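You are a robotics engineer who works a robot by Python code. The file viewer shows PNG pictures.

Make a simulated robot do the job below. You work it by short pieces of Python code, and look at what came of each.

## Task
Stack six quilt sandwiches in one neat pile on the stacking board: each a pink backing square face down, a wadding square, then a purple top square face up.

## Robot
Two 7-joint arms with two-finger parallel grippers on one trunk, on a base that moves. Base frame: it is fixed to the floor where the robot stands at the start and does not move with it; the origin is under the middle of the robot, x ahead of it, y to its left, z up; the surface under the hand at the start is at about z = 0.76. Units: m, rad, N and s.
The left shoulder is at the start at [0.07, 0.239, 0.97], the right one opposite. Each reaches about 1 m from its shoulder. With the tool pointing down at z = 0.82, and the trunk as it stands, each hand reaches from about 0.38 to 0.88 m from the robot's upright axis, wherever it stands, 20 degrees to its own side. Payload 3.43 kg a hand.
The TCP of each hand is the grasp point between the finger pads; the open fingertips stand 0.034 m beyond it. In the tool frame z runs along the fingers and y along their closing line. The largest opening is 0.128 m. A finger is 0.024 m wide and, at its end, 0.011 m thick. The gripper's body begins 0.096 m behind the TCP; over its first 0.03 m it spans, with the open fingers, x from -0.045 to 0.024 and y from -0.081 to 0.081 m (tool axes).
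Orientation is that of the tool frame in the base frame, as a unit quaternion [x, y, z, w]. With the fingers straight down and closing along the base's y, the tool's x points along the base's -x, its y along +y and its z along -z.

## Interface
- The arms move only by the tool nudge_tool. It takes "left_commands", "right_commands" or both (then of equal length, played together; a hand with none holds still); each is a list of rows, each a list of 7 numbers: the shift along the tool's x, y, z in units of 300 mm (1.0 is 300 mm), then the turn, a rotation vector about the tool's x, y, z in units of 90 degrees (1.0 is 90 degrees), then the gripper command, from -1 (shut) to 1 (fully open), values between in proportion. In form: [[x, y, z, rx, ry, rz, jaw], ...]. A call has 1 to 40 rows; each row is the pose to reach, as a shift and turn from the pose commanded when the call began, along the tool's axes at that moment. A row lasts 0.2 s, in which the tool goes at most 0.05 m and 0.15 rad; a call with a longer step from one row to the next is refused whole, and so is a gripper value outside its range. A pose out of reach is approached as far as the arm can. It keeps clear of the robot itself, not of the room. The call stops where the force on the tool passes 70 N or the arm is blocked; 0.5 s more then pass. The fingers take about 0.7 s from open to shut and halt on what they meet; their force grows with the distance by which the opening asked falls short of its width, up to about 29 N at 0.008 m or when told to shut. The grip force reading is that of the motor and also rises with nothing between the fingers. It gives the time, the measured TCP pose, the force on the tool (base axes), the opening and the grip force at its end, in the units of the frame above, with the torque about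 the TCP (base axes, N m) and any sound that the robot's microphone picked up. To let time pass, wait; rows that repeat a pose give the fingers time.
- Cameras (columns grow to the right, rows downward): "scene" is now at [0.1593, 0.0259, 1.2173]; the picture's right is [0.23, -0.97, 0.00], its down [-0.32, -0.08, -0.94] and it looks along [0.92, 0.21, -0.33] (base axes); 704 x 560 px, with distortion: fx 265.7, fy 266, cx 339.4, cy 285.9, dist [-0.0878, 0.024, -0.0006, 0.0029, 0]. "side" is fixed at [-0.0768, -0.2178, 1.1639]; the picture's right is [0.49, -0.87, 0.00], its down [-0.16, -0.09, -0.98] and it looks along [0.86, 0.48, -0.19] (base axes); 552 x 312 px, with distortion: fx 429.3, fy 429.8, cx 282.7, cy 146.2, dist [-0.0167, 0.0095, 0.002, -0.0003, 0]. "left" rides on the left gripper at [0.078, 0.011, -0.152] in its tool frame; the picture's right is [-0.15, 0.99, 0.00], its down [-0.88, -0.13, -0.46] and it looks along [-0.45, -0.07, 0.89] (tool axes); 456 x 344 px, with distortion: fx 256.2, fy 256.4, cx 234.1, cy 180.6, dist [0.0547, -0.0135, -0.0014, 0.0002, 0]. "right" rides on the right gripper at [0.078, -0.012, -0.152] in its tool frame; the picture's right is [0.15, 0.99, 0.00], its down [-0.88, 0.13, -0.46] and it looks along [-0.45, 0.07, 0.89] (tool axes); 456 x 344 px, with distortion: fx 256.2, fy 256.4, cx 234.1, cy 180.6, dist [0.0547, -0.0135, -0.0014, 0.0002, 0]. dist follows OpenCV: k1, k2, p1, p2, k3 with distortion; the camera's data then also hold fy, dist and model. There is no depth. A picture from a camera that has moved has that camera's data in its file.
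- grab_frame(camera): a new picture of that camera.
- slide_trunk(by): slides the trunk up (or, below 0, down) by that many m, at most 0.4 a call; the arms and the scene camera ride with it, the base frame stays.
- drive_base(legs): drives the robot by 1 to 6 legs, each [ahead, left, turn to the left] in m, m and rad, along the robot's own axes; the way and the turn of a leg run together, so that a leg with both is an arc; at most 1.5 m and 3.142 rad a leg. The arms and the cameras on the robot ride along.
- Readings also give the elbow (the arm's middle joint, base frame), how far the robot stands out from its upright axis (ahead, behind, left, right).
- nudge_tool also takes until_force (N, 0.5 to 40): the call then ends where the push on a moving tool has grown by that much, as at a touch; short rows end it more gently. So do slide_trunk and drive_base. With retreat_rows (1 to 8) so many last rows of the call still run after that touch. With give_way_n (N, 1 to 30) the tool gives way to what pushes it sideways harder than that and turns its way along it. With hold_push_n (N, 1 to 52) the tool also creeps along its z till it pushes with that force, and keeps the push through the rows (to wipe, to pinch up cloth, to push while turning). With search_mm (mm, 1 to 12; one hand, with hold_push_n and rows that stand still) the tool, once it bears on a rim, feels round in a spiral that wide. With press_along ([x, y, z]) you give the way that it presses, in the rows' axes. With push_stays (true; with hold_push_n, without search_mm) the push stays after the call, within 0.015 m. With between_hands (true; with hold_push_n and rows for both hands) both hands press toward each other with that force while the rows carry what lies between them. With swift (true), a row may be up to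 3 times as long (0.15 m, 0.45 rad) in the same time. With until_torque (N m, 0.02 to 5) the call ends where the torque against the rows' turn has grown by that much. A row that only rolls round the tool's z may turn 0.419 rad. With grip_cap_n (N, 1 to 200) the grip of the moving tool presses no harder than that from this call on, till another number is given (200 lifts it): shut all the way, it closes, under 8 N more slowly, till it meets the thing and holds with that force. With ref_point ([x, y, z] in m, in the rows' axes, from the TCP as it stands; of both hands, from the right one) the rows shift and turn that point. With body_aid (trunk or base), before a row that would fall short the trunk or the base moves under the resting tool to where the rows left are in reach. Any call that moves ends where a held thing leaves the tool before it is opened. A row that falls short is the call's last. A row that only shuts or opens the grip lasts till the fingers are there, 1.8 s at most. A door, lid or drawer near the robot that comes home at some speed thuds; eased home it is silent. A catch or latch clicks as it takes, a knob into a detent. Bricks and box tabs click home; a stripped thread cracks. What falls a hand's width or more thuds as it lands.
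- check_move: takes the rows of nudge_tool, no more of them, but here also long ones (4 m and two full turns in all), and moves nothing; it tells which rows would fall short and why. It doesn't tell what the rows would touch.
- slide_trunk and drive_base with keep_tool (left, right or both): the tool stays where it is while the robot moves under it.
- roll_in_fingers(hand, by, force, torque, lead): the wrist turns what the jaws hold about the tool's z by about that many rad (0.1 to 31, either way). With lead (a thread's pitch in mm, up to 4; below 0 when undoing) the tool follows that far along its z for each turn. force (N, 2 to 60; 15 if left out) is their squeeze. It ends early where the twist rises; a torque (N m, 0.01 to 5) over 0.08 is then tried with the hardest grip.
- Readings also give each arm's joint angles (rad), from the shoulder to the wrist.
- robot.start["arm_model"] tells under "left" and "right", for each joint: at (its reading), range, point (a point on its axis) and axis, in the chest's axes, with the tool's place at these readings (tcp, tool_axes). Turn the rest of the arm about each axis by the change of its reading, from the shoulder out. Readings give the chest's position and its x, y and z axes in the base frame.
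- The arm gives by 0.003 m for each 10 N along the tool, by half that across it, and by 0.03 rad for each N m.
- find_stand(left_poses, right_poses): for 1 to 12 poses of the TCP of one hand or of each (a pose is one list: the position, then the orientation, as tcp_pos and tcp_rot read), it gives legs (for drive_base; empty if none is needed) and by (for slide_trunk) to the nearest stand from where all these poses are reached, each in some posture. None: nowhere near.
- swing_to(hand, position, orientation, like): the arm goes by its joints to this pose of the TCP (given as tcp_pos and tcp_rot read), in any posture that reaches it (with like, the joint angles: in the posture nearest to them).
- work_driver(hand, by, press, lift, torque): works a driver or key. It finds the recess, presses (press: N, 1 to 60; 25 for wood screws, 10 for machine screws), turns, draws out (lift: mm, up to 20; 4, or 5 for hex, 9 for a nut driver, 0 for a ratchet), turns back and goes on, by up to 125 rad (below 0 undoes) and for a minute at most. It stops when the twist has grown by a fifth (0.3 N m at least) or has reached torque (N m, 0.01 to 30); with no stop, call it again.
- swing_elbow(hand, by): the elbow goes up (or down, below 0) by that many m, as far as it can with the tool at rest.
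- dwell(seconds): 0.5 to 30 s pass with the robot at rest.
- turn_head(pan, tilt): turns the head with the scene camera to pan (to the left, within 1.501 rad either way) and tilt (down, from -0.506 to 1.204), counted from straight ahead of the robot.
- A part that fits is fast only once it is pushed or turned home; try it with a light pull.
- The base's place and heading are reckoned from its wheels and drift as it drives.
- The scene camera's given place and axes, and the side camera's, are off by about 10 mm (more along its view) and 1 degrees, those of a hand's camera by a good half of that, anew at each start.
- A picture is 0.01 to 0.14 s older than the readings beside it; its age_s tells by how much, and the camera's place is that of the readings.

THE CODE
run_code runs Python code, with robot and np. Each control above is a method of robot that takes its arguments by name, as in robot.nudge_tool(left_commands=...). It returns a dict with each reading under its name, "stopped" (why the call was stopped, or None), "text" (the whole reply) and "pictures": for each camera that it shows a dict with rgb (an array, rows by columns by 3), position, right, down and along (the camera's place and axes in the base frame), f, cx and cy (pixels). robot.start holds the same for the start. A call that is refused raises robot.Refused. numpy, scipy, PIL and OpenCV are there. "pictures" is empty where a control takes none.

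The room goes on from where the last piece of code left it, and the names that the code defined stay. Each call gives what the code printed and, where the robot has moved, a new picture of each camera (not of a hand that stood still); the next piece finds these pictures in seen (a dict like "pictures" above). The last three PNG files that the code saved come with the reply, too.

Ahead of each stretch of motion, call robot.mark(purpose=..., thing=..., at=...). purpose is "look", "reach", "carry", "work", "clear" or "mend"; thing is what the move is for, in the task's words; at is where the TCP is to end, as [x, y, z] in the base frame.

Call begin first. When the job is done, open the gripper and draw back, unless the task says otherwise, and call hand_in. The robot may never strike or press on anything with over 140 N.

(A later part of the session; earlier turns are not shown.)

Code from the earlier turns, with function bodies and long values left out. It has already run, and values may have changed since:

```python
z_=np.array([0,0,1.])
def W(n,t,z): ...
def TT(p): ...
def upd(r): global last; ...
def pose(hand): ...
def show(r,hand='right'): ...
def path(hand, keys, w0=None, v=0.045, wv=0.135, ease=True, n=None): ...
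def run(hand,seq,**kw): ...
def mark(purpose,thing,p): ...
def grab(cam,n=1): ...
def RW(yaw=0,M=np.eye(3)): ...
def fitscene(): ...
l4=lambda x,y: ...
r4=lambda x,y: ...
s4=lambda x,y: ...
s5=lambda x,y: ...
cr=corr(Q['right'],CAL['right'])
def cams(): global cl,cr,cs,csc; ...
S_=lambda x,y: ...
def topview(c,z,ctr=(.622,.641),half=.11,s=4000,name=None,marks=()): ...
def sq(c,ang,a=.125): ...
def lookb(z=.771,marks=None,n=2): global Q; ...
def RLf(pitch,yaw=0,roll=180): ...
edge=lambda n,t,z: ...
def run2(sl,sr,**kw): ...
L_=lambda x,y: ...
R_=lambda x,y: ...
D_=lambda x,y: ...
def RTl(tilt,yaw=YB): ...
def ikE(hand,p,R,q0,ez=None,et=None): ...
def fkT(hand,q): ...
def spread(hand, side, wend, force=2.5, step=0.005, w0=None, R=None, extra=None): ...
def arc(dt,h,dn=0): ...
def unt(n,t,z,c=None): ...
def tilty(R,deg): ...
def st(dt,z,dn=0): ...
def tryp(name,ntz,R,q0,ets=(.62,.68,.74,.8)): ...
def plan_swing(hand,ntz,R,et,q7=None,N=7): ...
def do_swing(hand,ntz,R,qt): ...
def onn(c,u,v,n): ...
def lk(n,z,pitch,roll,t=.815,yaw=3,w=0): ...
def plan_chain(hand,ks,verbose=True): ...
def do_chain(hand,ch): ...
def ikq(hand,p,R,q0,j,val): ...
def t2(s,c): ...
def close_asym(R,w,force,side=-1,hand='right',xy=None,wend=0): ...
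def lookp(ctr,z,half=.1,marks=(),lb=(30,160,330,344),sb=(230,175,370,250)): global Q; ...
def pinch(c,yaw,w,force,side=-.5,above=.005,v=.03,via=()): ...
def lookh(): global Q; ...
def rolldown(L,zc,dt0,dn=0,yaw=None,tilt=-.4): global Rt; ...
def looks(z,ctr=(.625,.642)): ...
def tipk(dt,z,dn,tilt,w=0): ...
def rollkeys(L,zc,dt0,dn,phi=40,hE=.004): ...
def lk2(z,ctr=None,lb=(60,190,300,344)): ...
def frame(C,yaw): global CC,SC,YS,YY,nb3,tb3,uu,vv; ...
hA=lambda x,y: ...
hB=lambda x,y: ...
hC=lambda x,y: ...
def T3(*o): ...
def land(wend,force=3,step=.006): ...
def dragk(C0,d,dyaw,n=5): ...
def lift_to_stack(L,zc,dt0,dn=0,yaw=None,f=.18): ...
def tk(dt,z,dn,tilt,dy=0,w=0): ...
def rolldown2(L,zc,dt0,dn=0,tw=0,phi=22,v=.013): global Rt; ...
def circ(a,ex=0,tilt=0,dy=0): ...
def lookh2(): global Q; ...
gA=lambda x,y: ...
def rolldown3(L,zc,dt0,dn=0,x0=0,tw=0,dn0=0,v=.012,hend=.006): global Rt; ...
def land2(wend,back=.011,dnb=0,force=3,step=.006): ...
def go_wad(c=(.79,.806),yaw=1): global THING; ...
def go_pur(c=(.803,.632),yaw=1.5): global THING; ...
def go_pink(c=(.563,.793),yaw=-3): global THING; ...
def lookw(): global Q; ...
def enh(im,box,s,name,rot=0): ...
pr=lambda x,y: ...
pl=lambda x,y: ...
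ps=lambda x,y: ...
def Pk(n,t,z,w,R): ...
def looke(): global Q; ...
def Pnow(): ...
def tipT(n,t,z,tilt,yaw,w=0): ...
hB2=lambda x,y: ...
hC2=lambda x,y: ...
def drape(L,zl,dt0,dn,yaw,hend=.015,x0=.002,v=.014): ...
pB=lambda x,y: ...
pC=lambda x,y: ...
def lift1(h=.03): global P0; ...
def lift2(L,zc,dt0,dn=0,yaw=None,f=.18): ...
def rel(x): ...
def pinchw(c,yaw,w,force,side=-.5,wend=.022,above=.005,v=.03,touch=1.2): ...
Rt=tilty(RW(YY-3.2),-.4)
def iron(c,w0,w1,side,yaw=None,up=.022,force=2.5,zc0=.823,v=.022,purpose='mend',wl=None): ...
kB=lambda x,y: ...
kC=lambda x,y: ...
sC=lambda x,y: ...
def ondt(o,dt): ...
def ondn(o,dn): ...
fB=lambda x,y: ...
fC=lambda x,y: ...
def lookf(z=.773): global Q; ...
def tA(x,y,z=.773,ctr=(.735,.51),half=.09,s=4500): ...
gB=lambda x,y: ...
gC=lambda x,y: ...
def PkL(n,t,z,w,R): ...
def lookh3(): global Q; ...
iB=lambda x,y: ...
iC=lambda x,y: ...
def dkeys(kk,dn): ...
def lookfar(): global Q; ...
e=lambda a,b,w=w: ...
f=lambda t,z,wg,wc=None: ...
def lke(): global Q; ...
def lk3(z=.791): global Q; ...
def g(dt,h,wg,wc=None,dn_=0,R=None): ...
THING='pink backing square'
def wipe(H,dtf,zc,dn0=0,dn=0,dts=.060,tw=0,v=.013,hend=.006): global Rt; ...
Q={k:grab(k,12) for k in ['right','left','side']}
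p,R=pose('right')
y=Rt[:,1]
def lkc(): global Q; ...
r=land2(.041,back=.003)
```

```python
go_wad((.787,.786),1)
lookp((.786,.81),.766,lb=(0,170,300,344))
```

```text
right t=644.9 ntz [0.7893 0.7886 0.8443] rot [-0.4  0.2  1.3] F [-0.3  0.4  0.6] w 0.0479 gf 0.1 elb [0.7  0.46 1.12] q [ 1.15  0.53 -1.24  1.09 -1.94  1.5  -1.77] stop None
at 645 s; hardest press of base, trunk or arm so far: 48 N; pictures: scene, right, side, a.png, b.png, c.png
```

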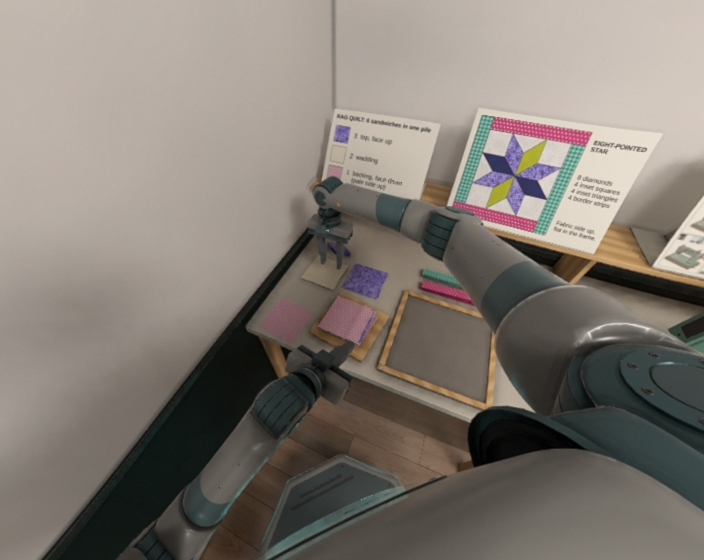

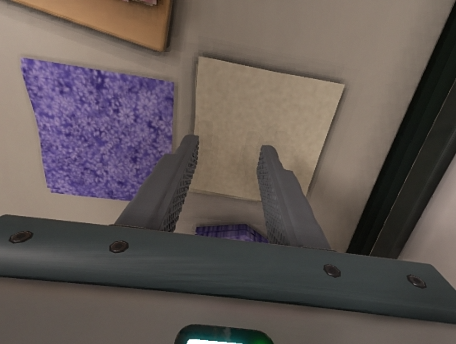

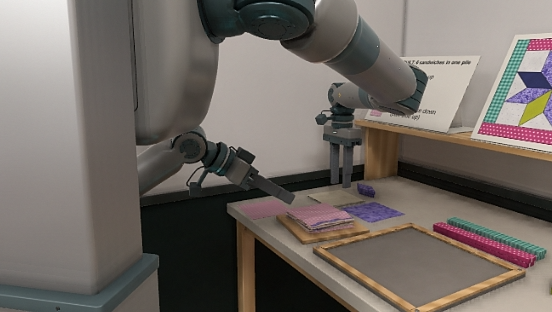

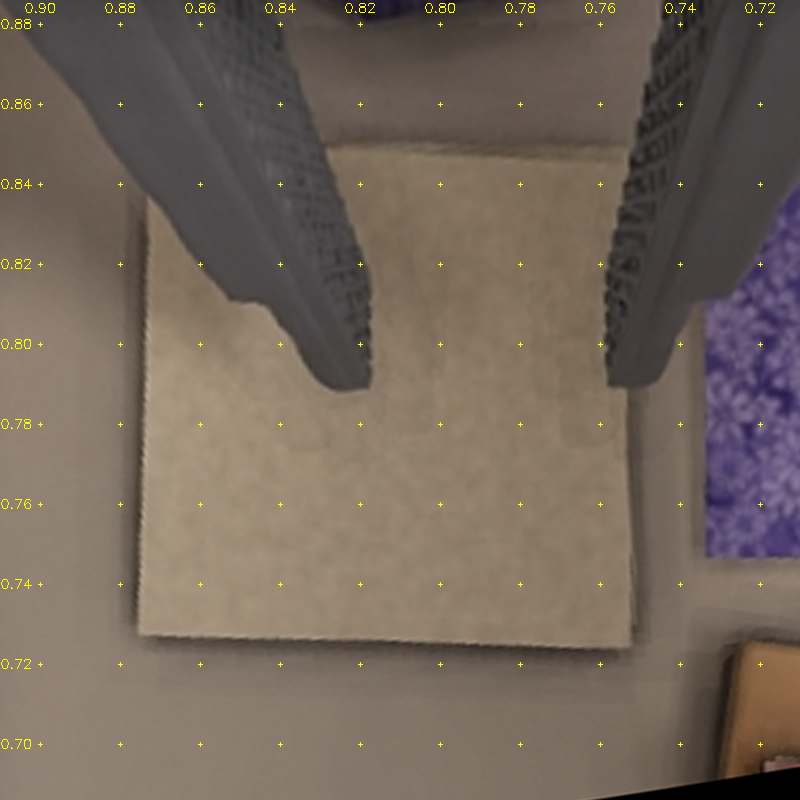

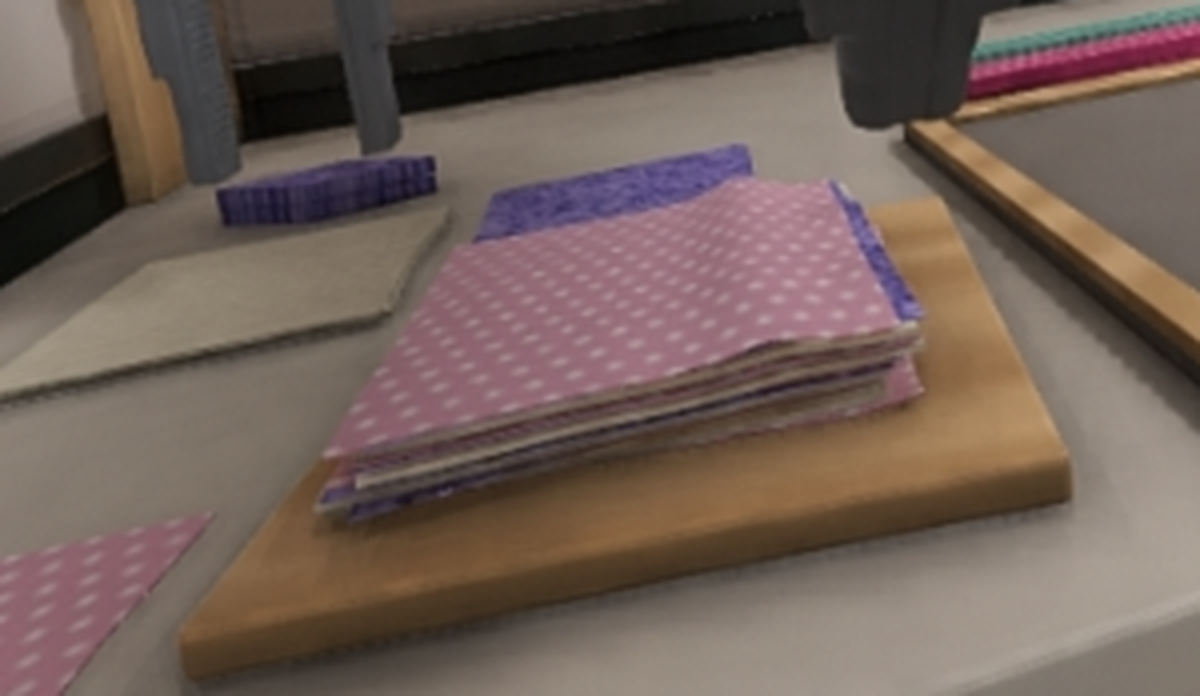

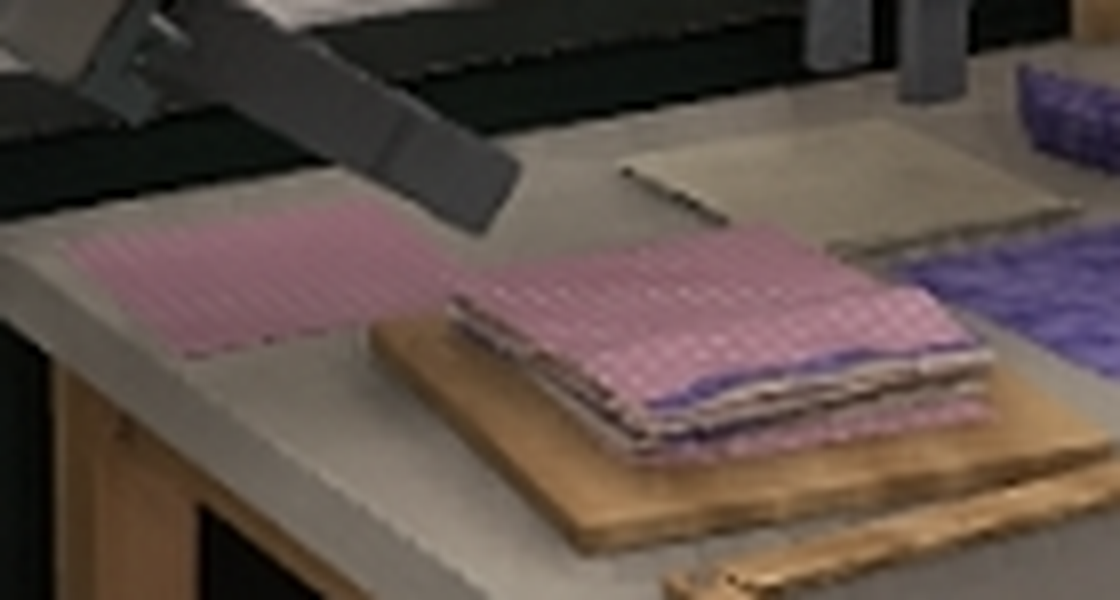

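```python
frame((.622,.649),-2.7)
r=pinchw((.787,.790,.7995),-1.5,.048,1.5,wend=.022)
lookw()
```

```text
right t=646.0 ntz [0.7848 0.7902 0.8053] rot [ 0.4 -0.  -1.7] F [-0.   0.2  0. ] w 0.0479 gf 0.2 elb [0.69 0.47 1.1 ] q [ 1.1   0.5  -1.25  1.04 -1.96  1.43 -1.74] stop None
right t=647.2 ntz [0.7861 0.7905 0.799 ] rot [ 0.3  0.1 -1.7] F [0.7 0.6 1.7] w 0.0479 gf 0.0 elb [0.69 0.47 1.1 ] q [ 1.1   0.5  -1.25  1.02 -1.96  1.42 -1.75] stop stopped in row 1 (right hand): the force on the tool changed by as much as was asked; the commanded pose now lies on the row's line, as far along as the tool got
right t=648.8 ntz [0.7876 0.7942 0.7996] rot [-0.1  0.1 -1.4] F [ 0.  -0.6  1.9] w 0.0221 gf 0.1 elb [0.68 0.48 1.1 ] q [ 1.11  0.48 -1.26  0.98 -1.96  1.42 -1.77] stop None
at 649 s; hardest press of base, trunk or arm so far: 48 N; pictures: scene, right, side, a.png, b.png, c.png
```

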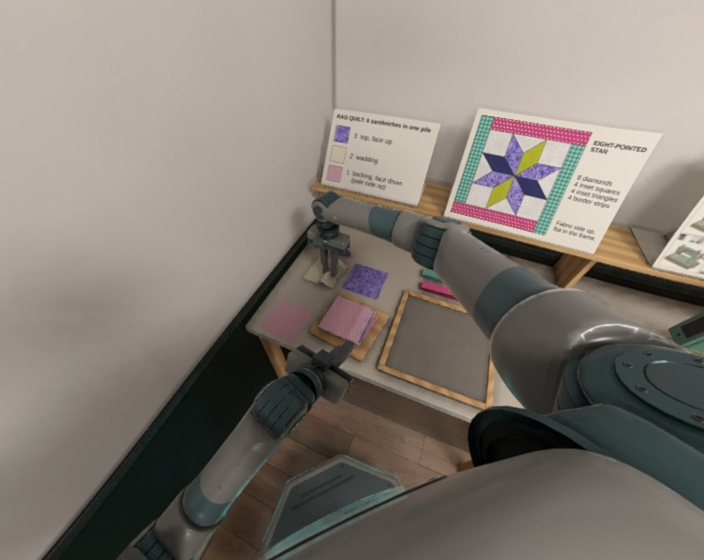

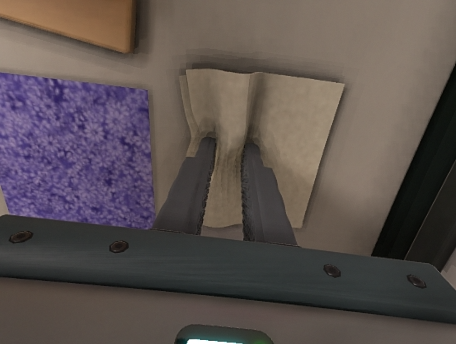

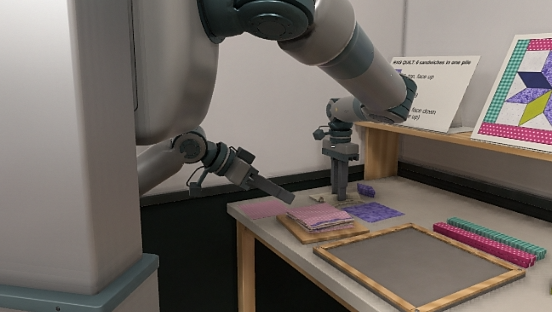

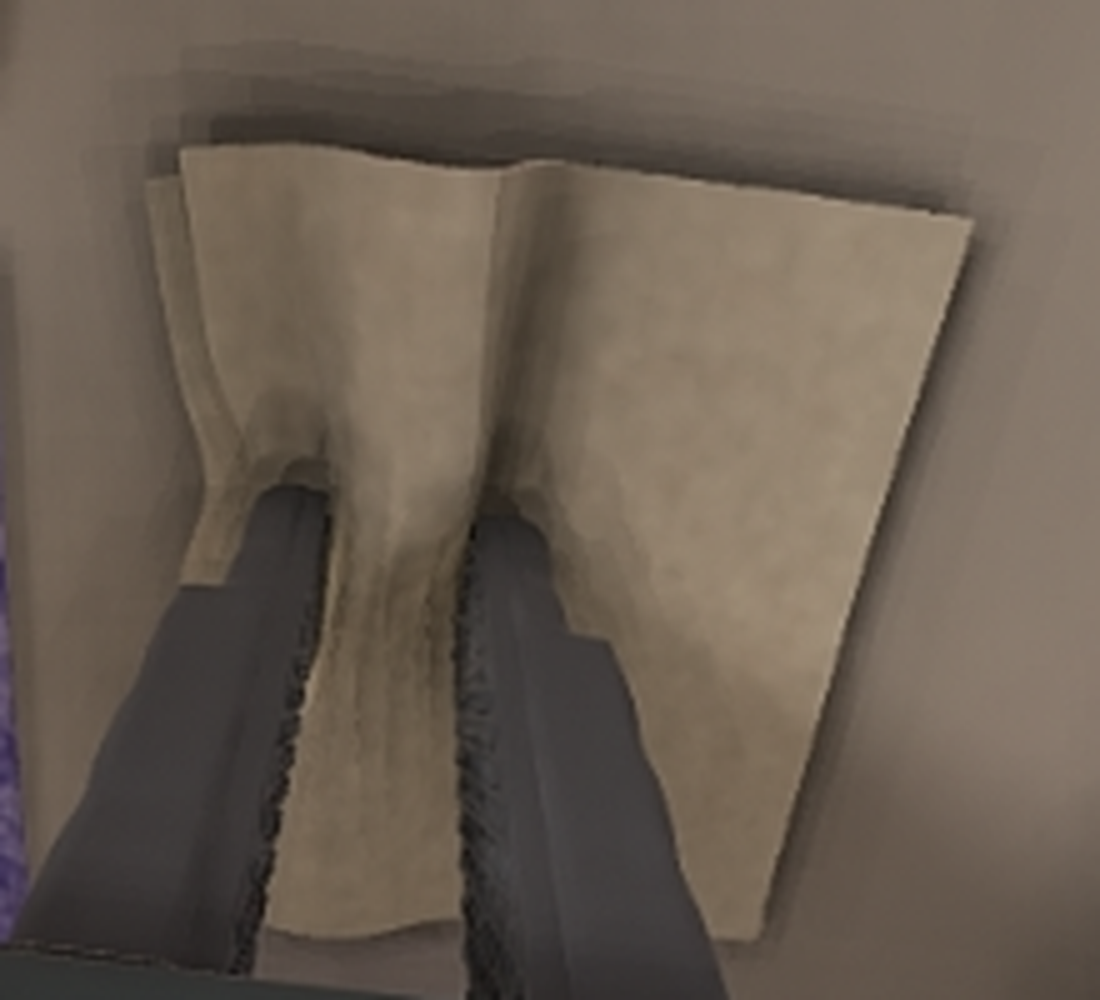

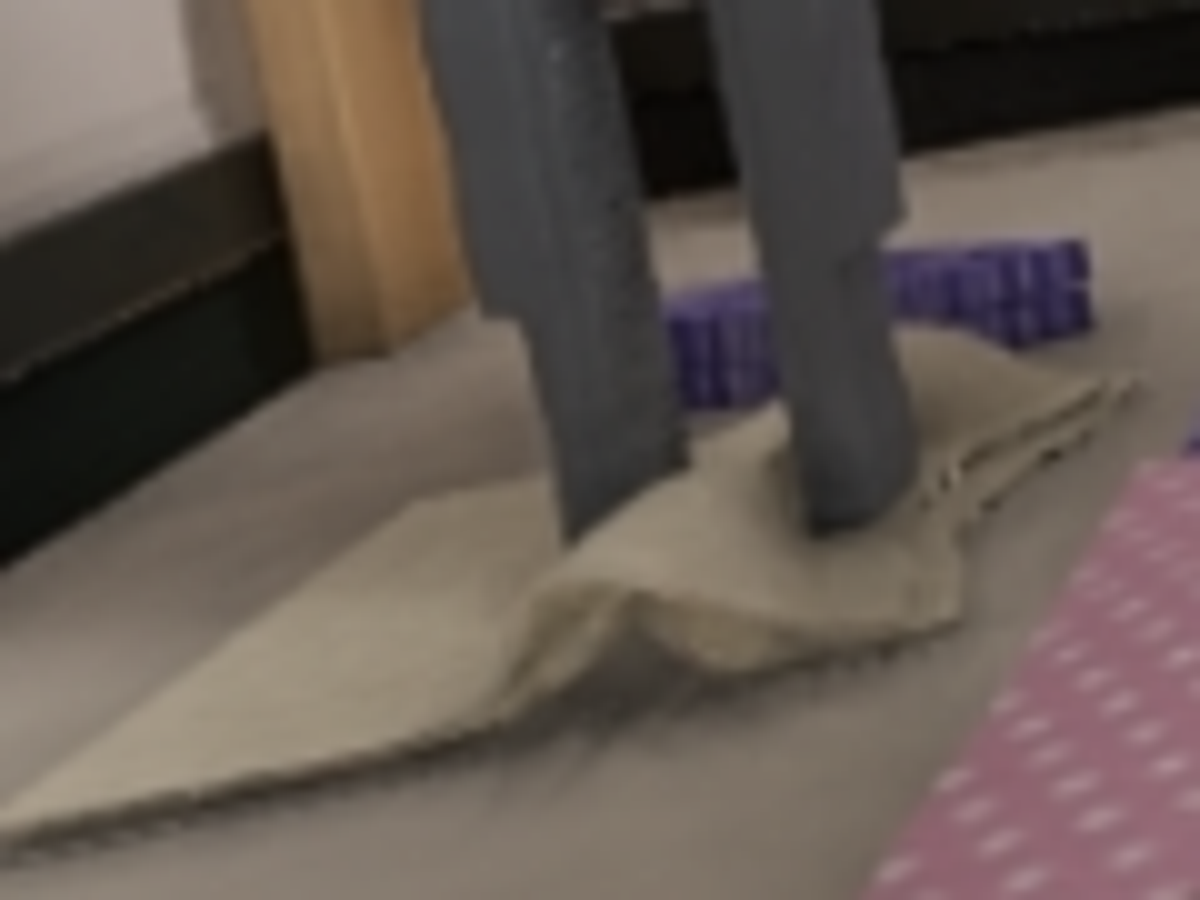

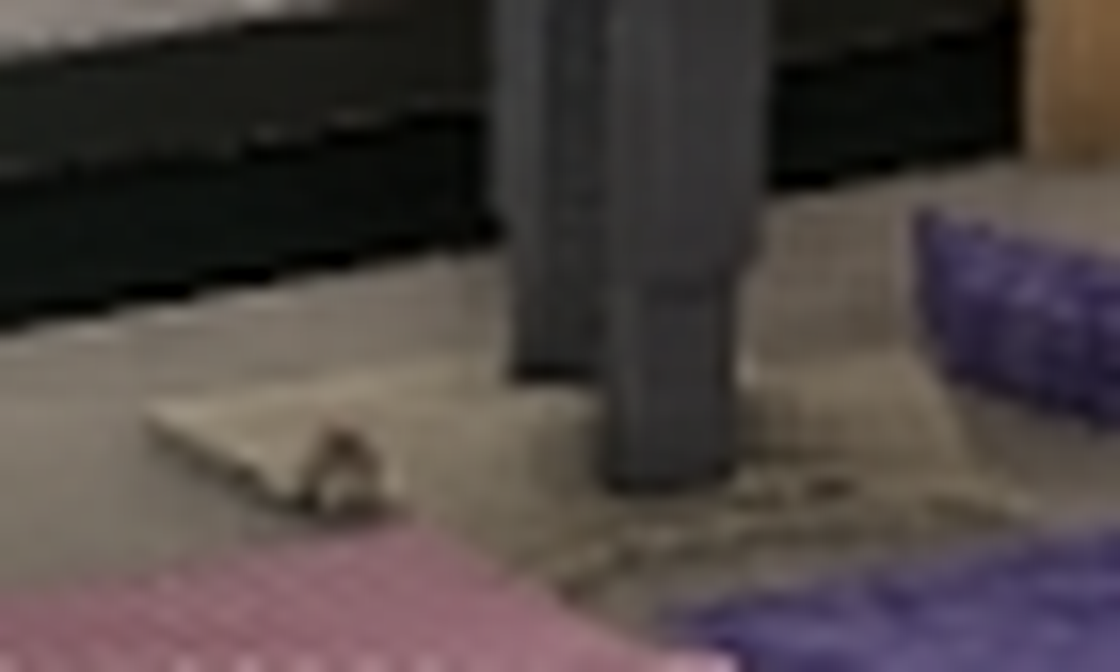

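```python
p,R=pose('right');R=RW(-1.5)
r=run('right',[(p+z_*.003,R,.022),(p+z_*.0055,R,.022)])
lookw()
```

```text
right t=649.8 ntz [0.7871 0.7955 0.8048] rot [-0.1 -0.1 -1.2] F [-0.8  0.1 -0.4] w 0.0214 gf 0.3 elb [0.68 0.48 1.1 ] q [ 1.12  0.48 -1.26  1.   -1.96  1.43 -1.76] stop None
at 650 s; hardest press of base, trunk or arm so far: 48 N; pictures: scene, right, side, a.png, b.png, c.png
```

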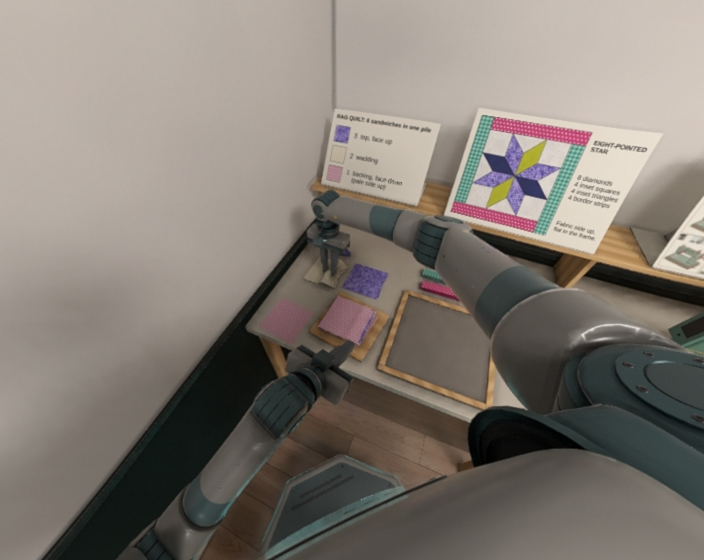

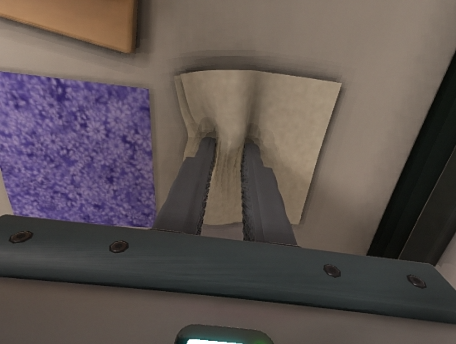

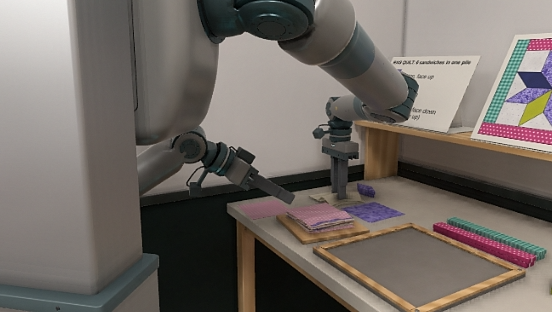

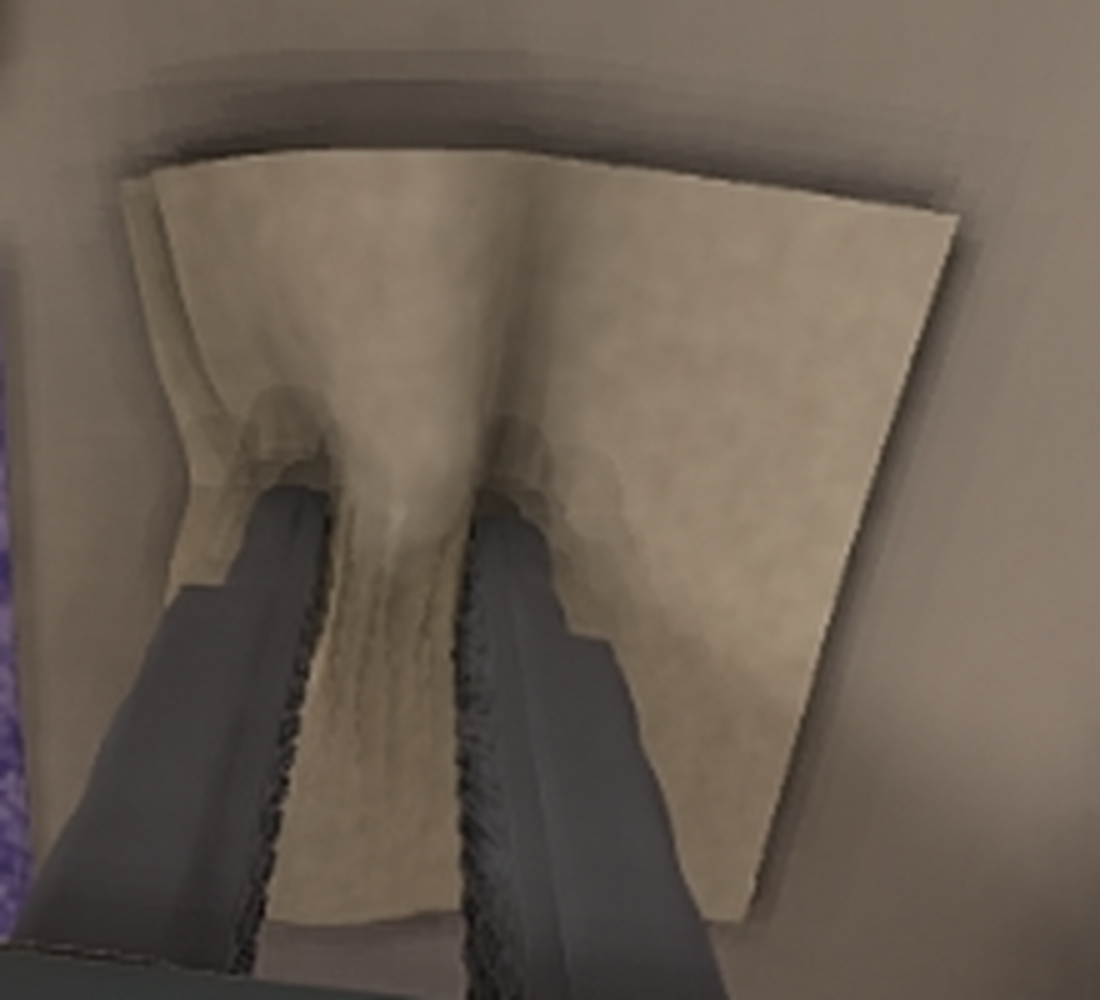

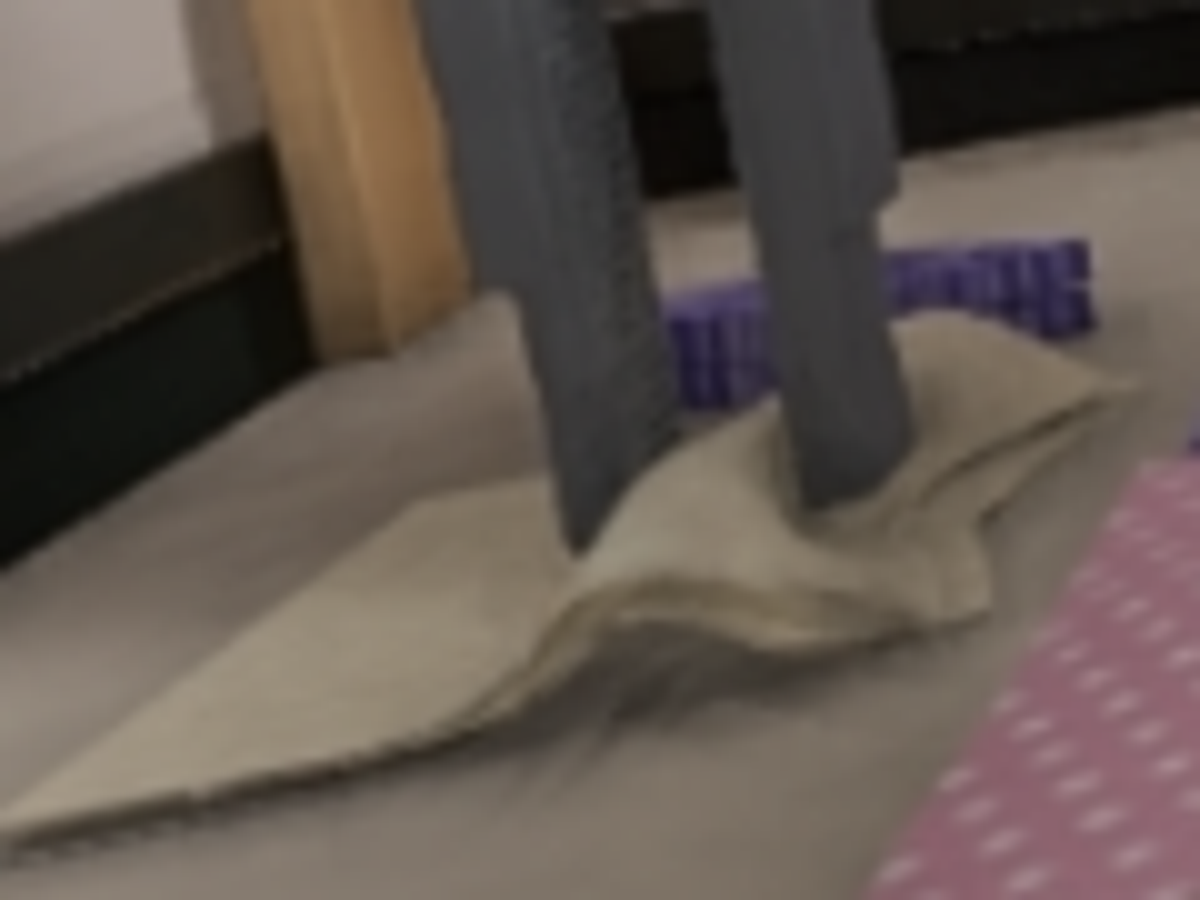

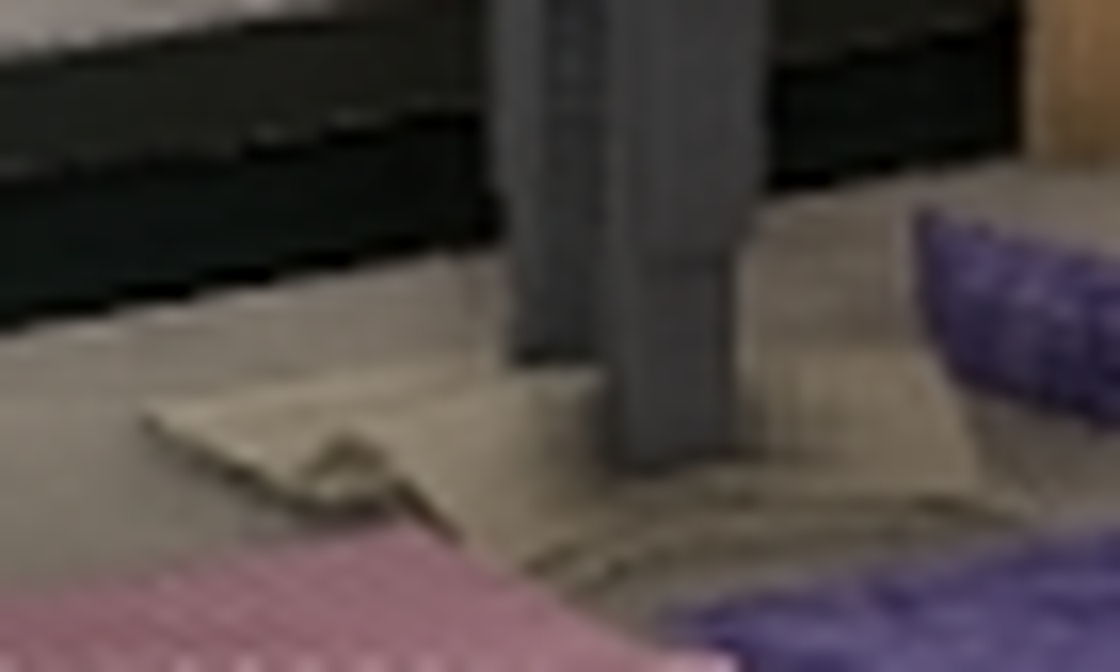

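```python
p,_=pose('right')
r=run('right',[(p+z_*.003,R,.022),(p+z_*.006,R,.022)])
lookw()
```

```text
right t=650.6 ntz [0.788  0.795  0.8115] rot [ 0.1 -0.2 -1.8] F [-1.4  0.8  0.2] w 0.0214 gf 0.5 elb [0.69 0.47 1.1 ] q [ 1.12  0.49 -1.25  1.01 -1.96  1.44 -1.74] stop None
at 651 s; hardest press of base, trunk or arm so far: 48 N; pictures: scene, right, side, a.png, b.png, c.png
```

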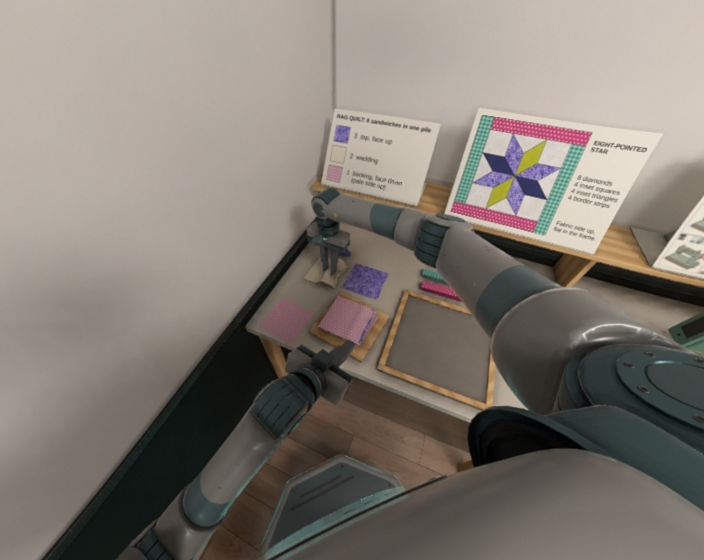

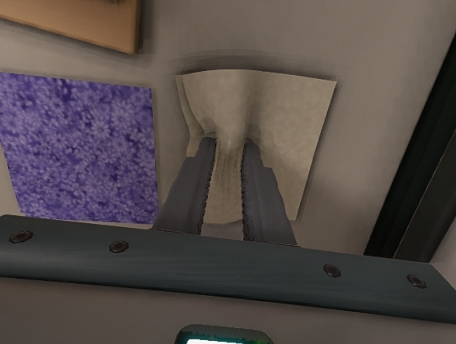

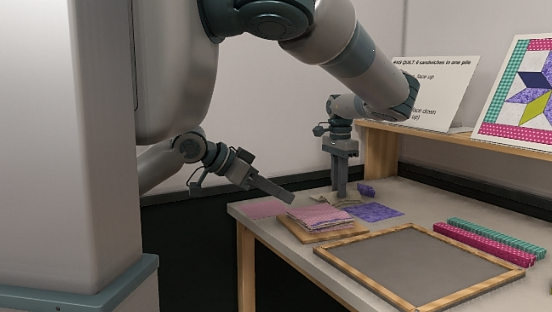

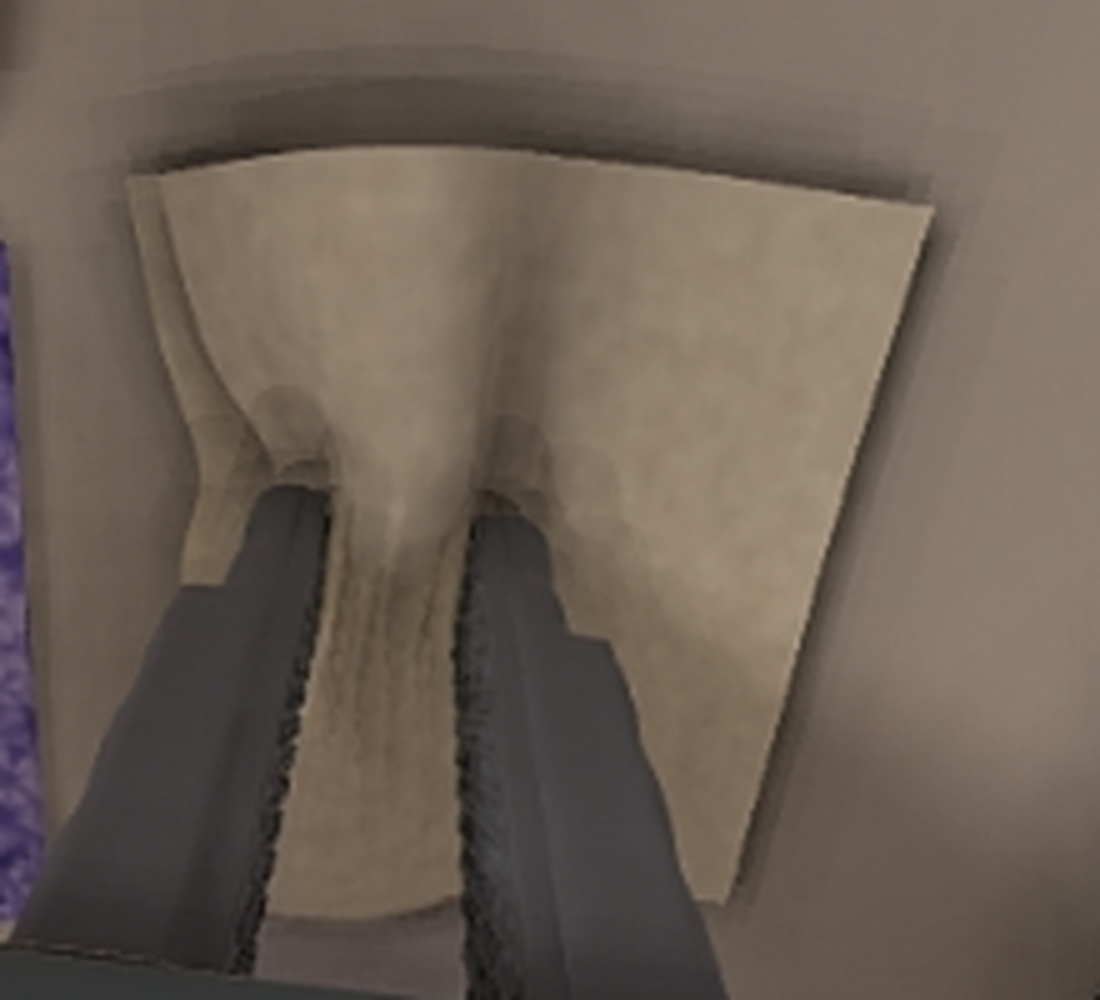

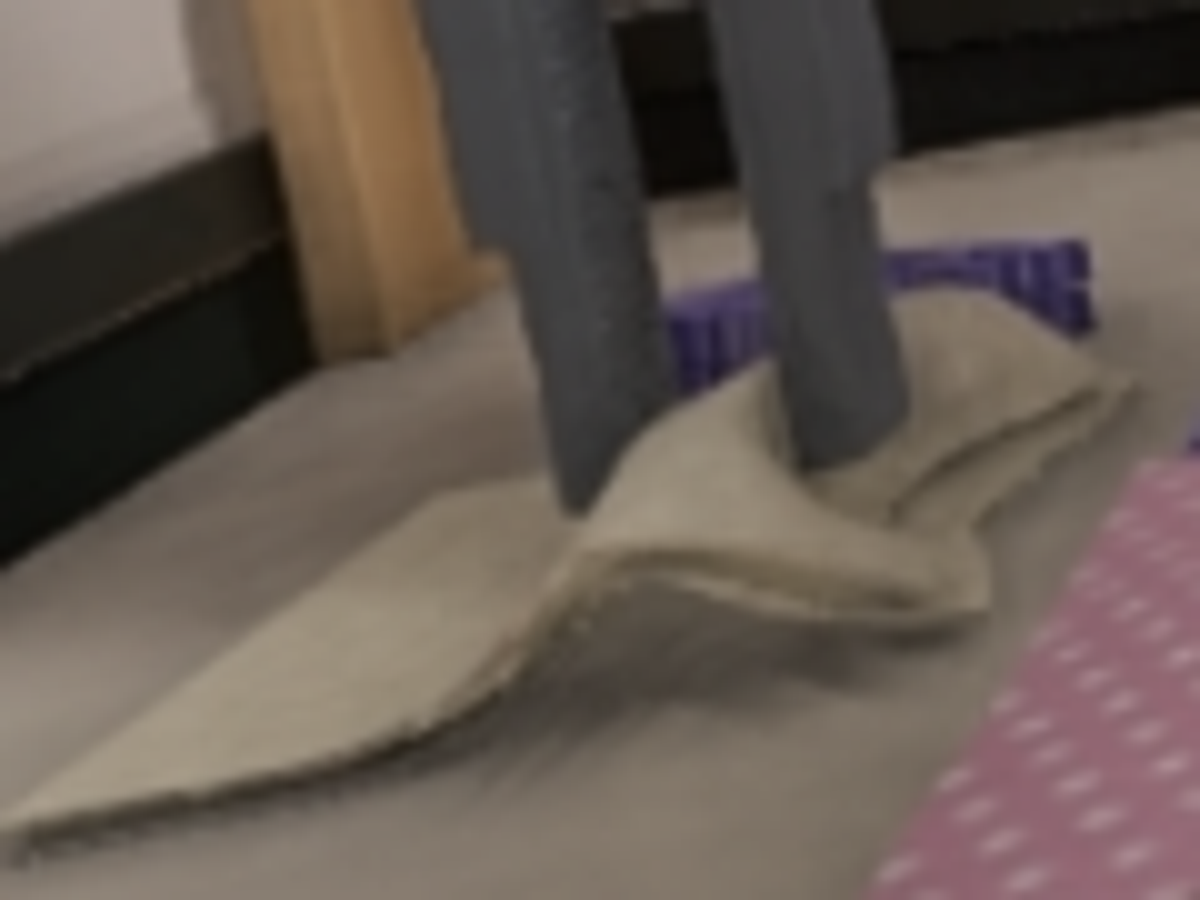

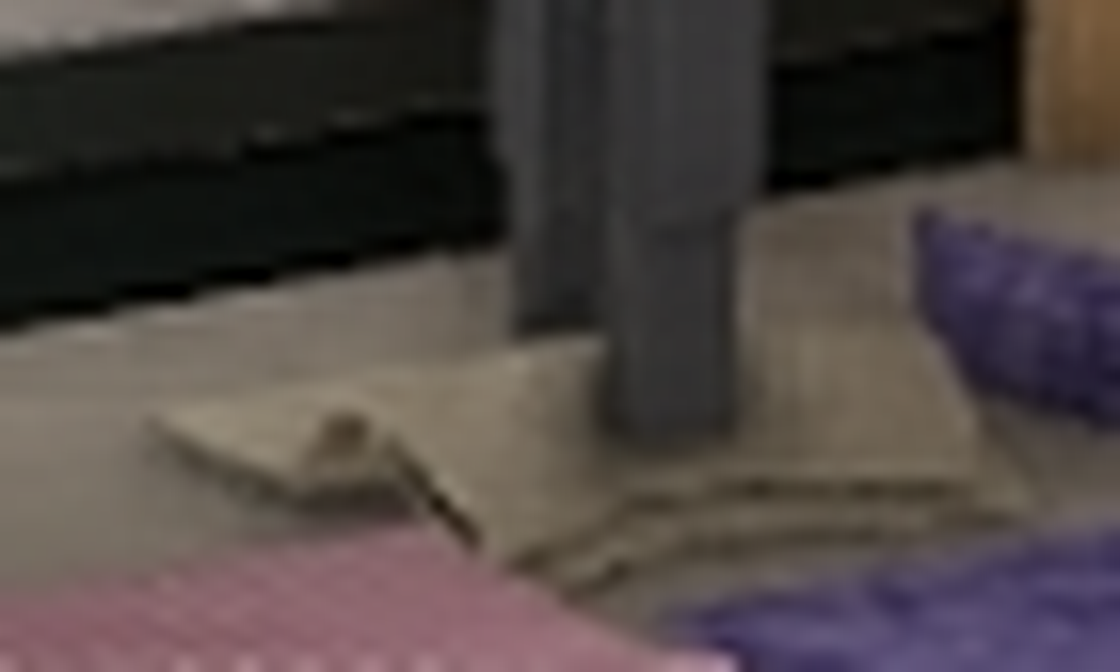

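```python
p,_=pose('right');y=R[:,1]
r=run('right',[(p+z_*.005+y*.001,R,.022),(p+z_*.011+y*.002,R,.022),(p+z_*.014+y*.003,R,.022)])
lookw()
```

```text
right t=651.6 ntz [0.7888 0.7985 0.8257] rot [-0.2  0.3 -1.6] F [-0.1 -0.9 -0.3] w 0.0214 gf 0.0 elb [0.69 0.48 1.11] q [ 1.14  0.48 -1.25  1.01 -1.95  1.46 -1.75] stop None
at 652 s; hardest press of base, trunk or arm so far: 48 N; pictures: scene, right, side, a.png, b.png, c.png
```

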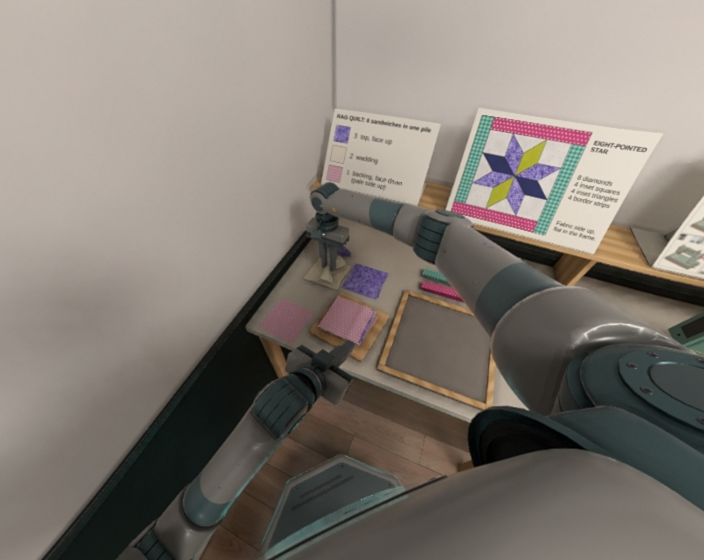

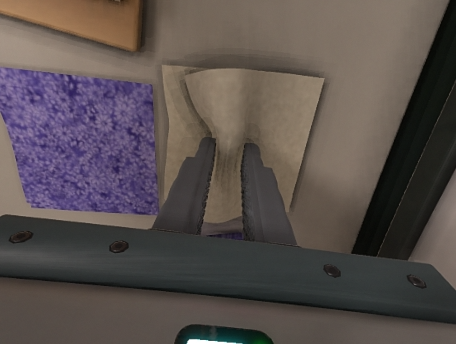

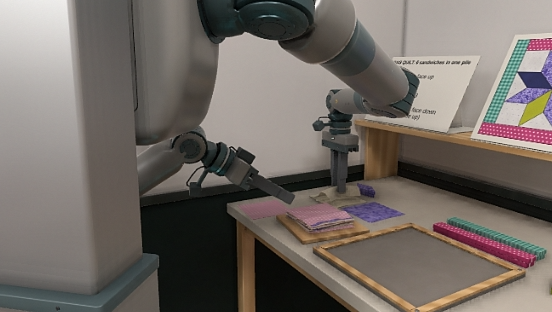

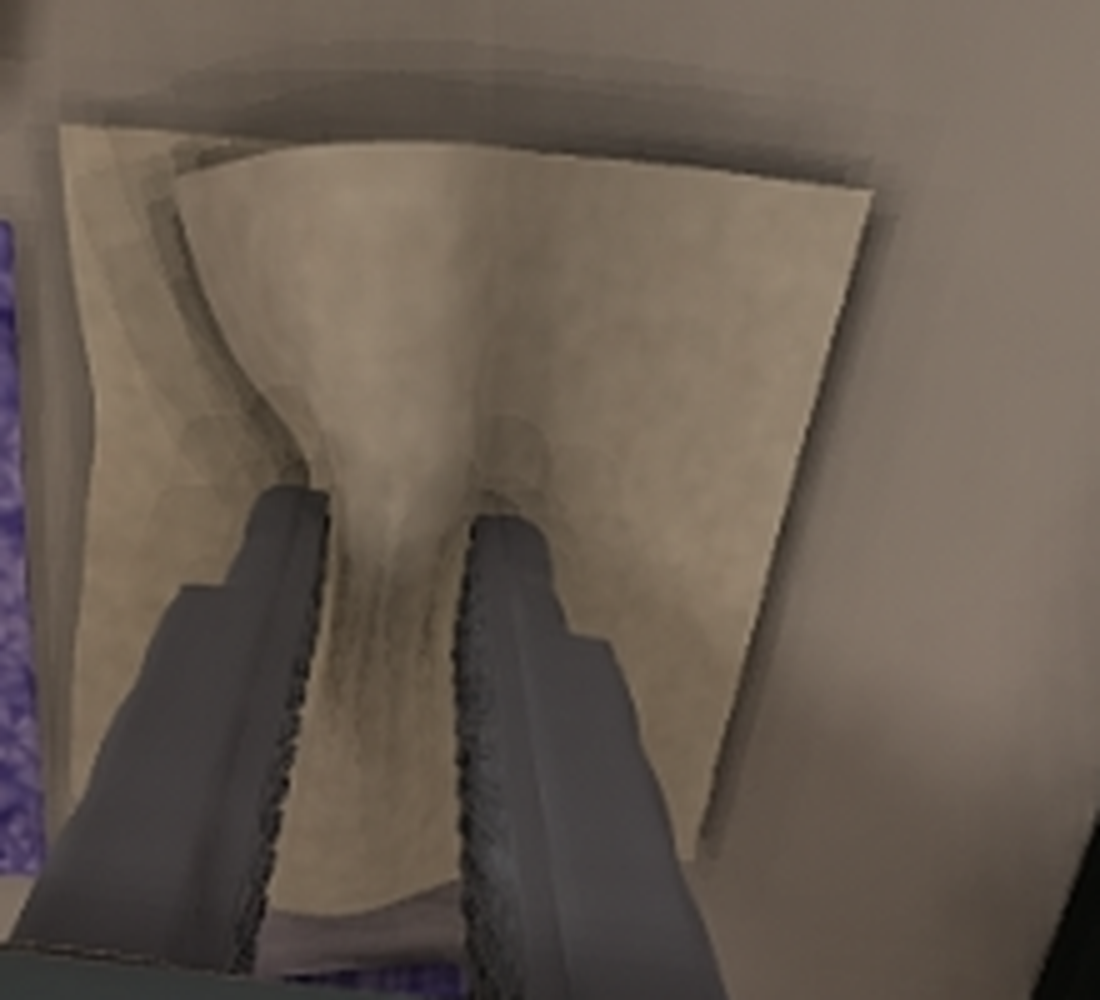

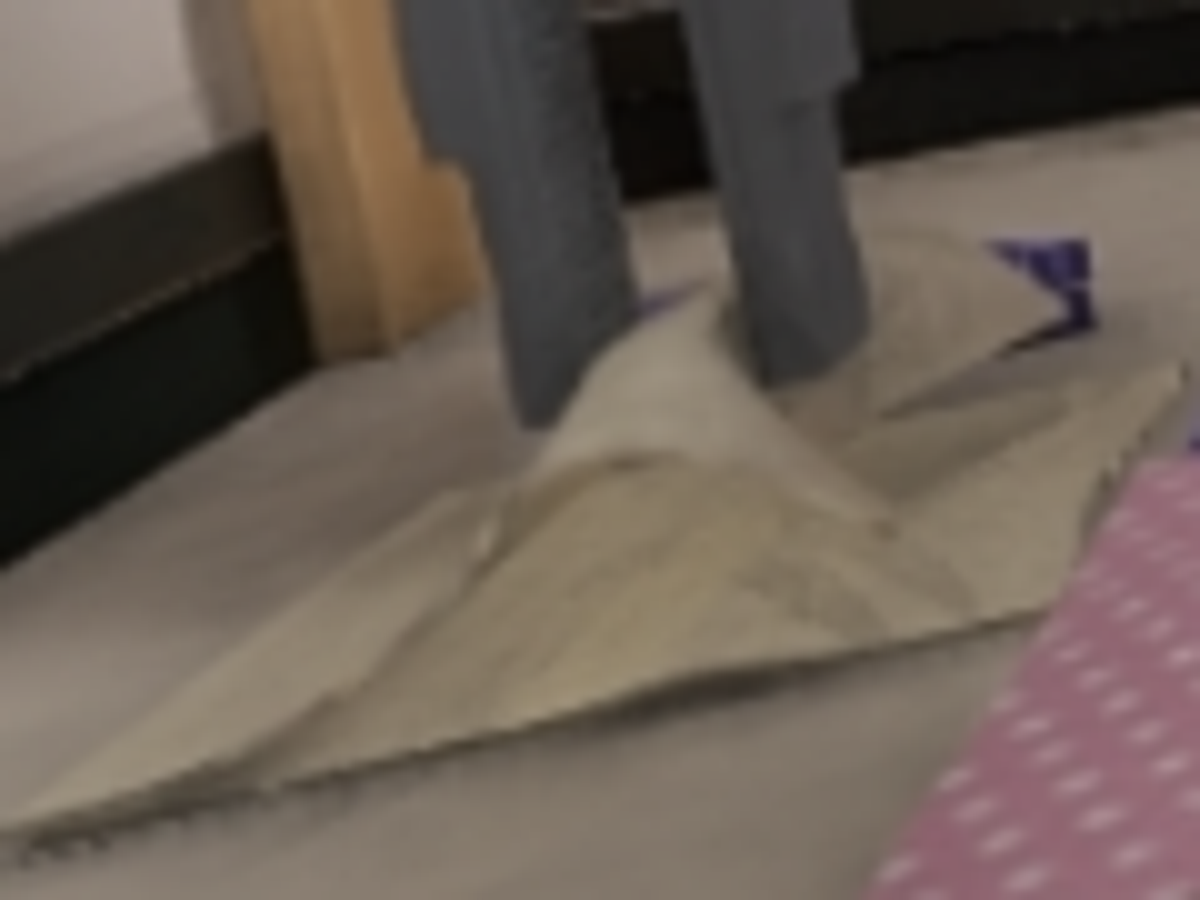

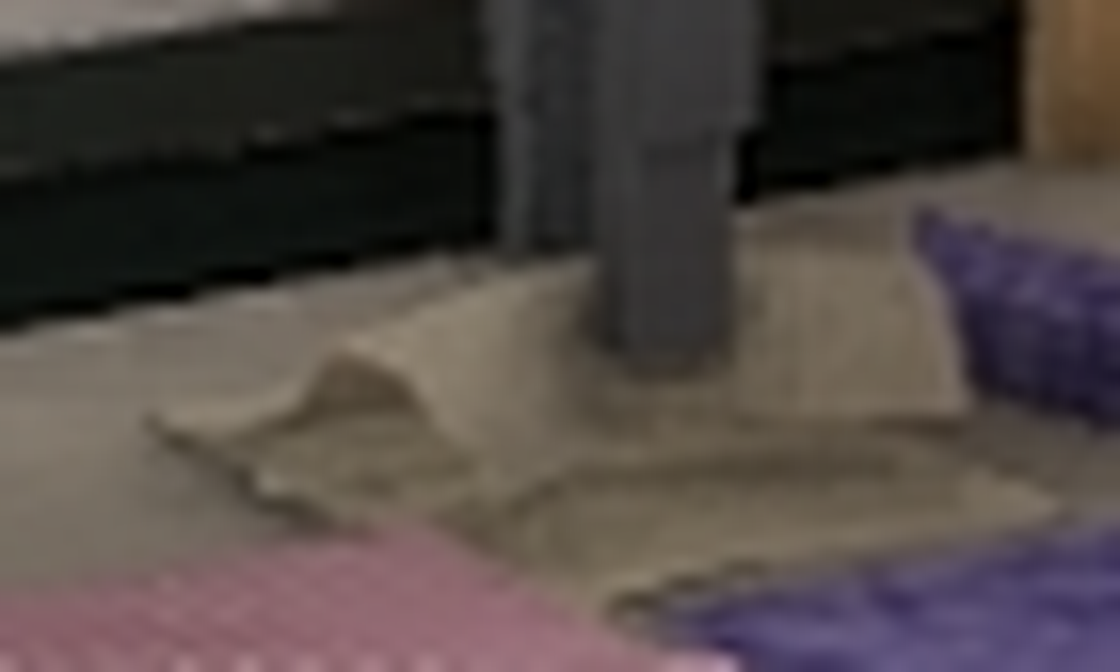

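```python
p,_=pose('right')
zc=.829;L=.074;dt0=.056;dn=0
r=run('right',[(p,R,.016),(p,R,.010),(p+y*.001,R,.005),(p+y*.001,R,0),(p+y*.001,R,0)])
mark('carry',THING,st(dt0-L,zc,0))
top=zc+L+.022
ks=[(p+y*.008+z_*.025,R,0),(W(.787,.815,.885),R,0),(W(.76,.80,top-.004),RW(-2),0),(W(.69,.745,top),RW(-2.5),0),(st(dt0,zc+L+.015,0),RW(YY),0)]
r=run('right',path('right',ks,w0=0,v=.028));lookh()
```

```text
right t=653.3 ntz [0.7892 0.8008 0.8269] rot [-0.   0.1 -1.4] F [0.1 0.3 0. ] w 0.0098 gf 29.2 elb [0.69 0.48 1.12] q [ 1.14  0.48 -1.25  1.01 -1.95  1.46 -1.75] stop None
right t=656.1 ntz [0.6226 0.7025 0.9147] rot [ 0.   0.  -2.6] F [-0.4 -0.1 -1.3] w 0.0098 gf 29.5 elb [0.72 0.38 1.12] q [ 1.09  0.73 -1.22  1.9  -1.9   1.7  -1.13] stop None
at 656 s; hardest press of base, trunk or arm so far: 48 N; pictures: scene, right, side, a.png, b.png, c.png
```

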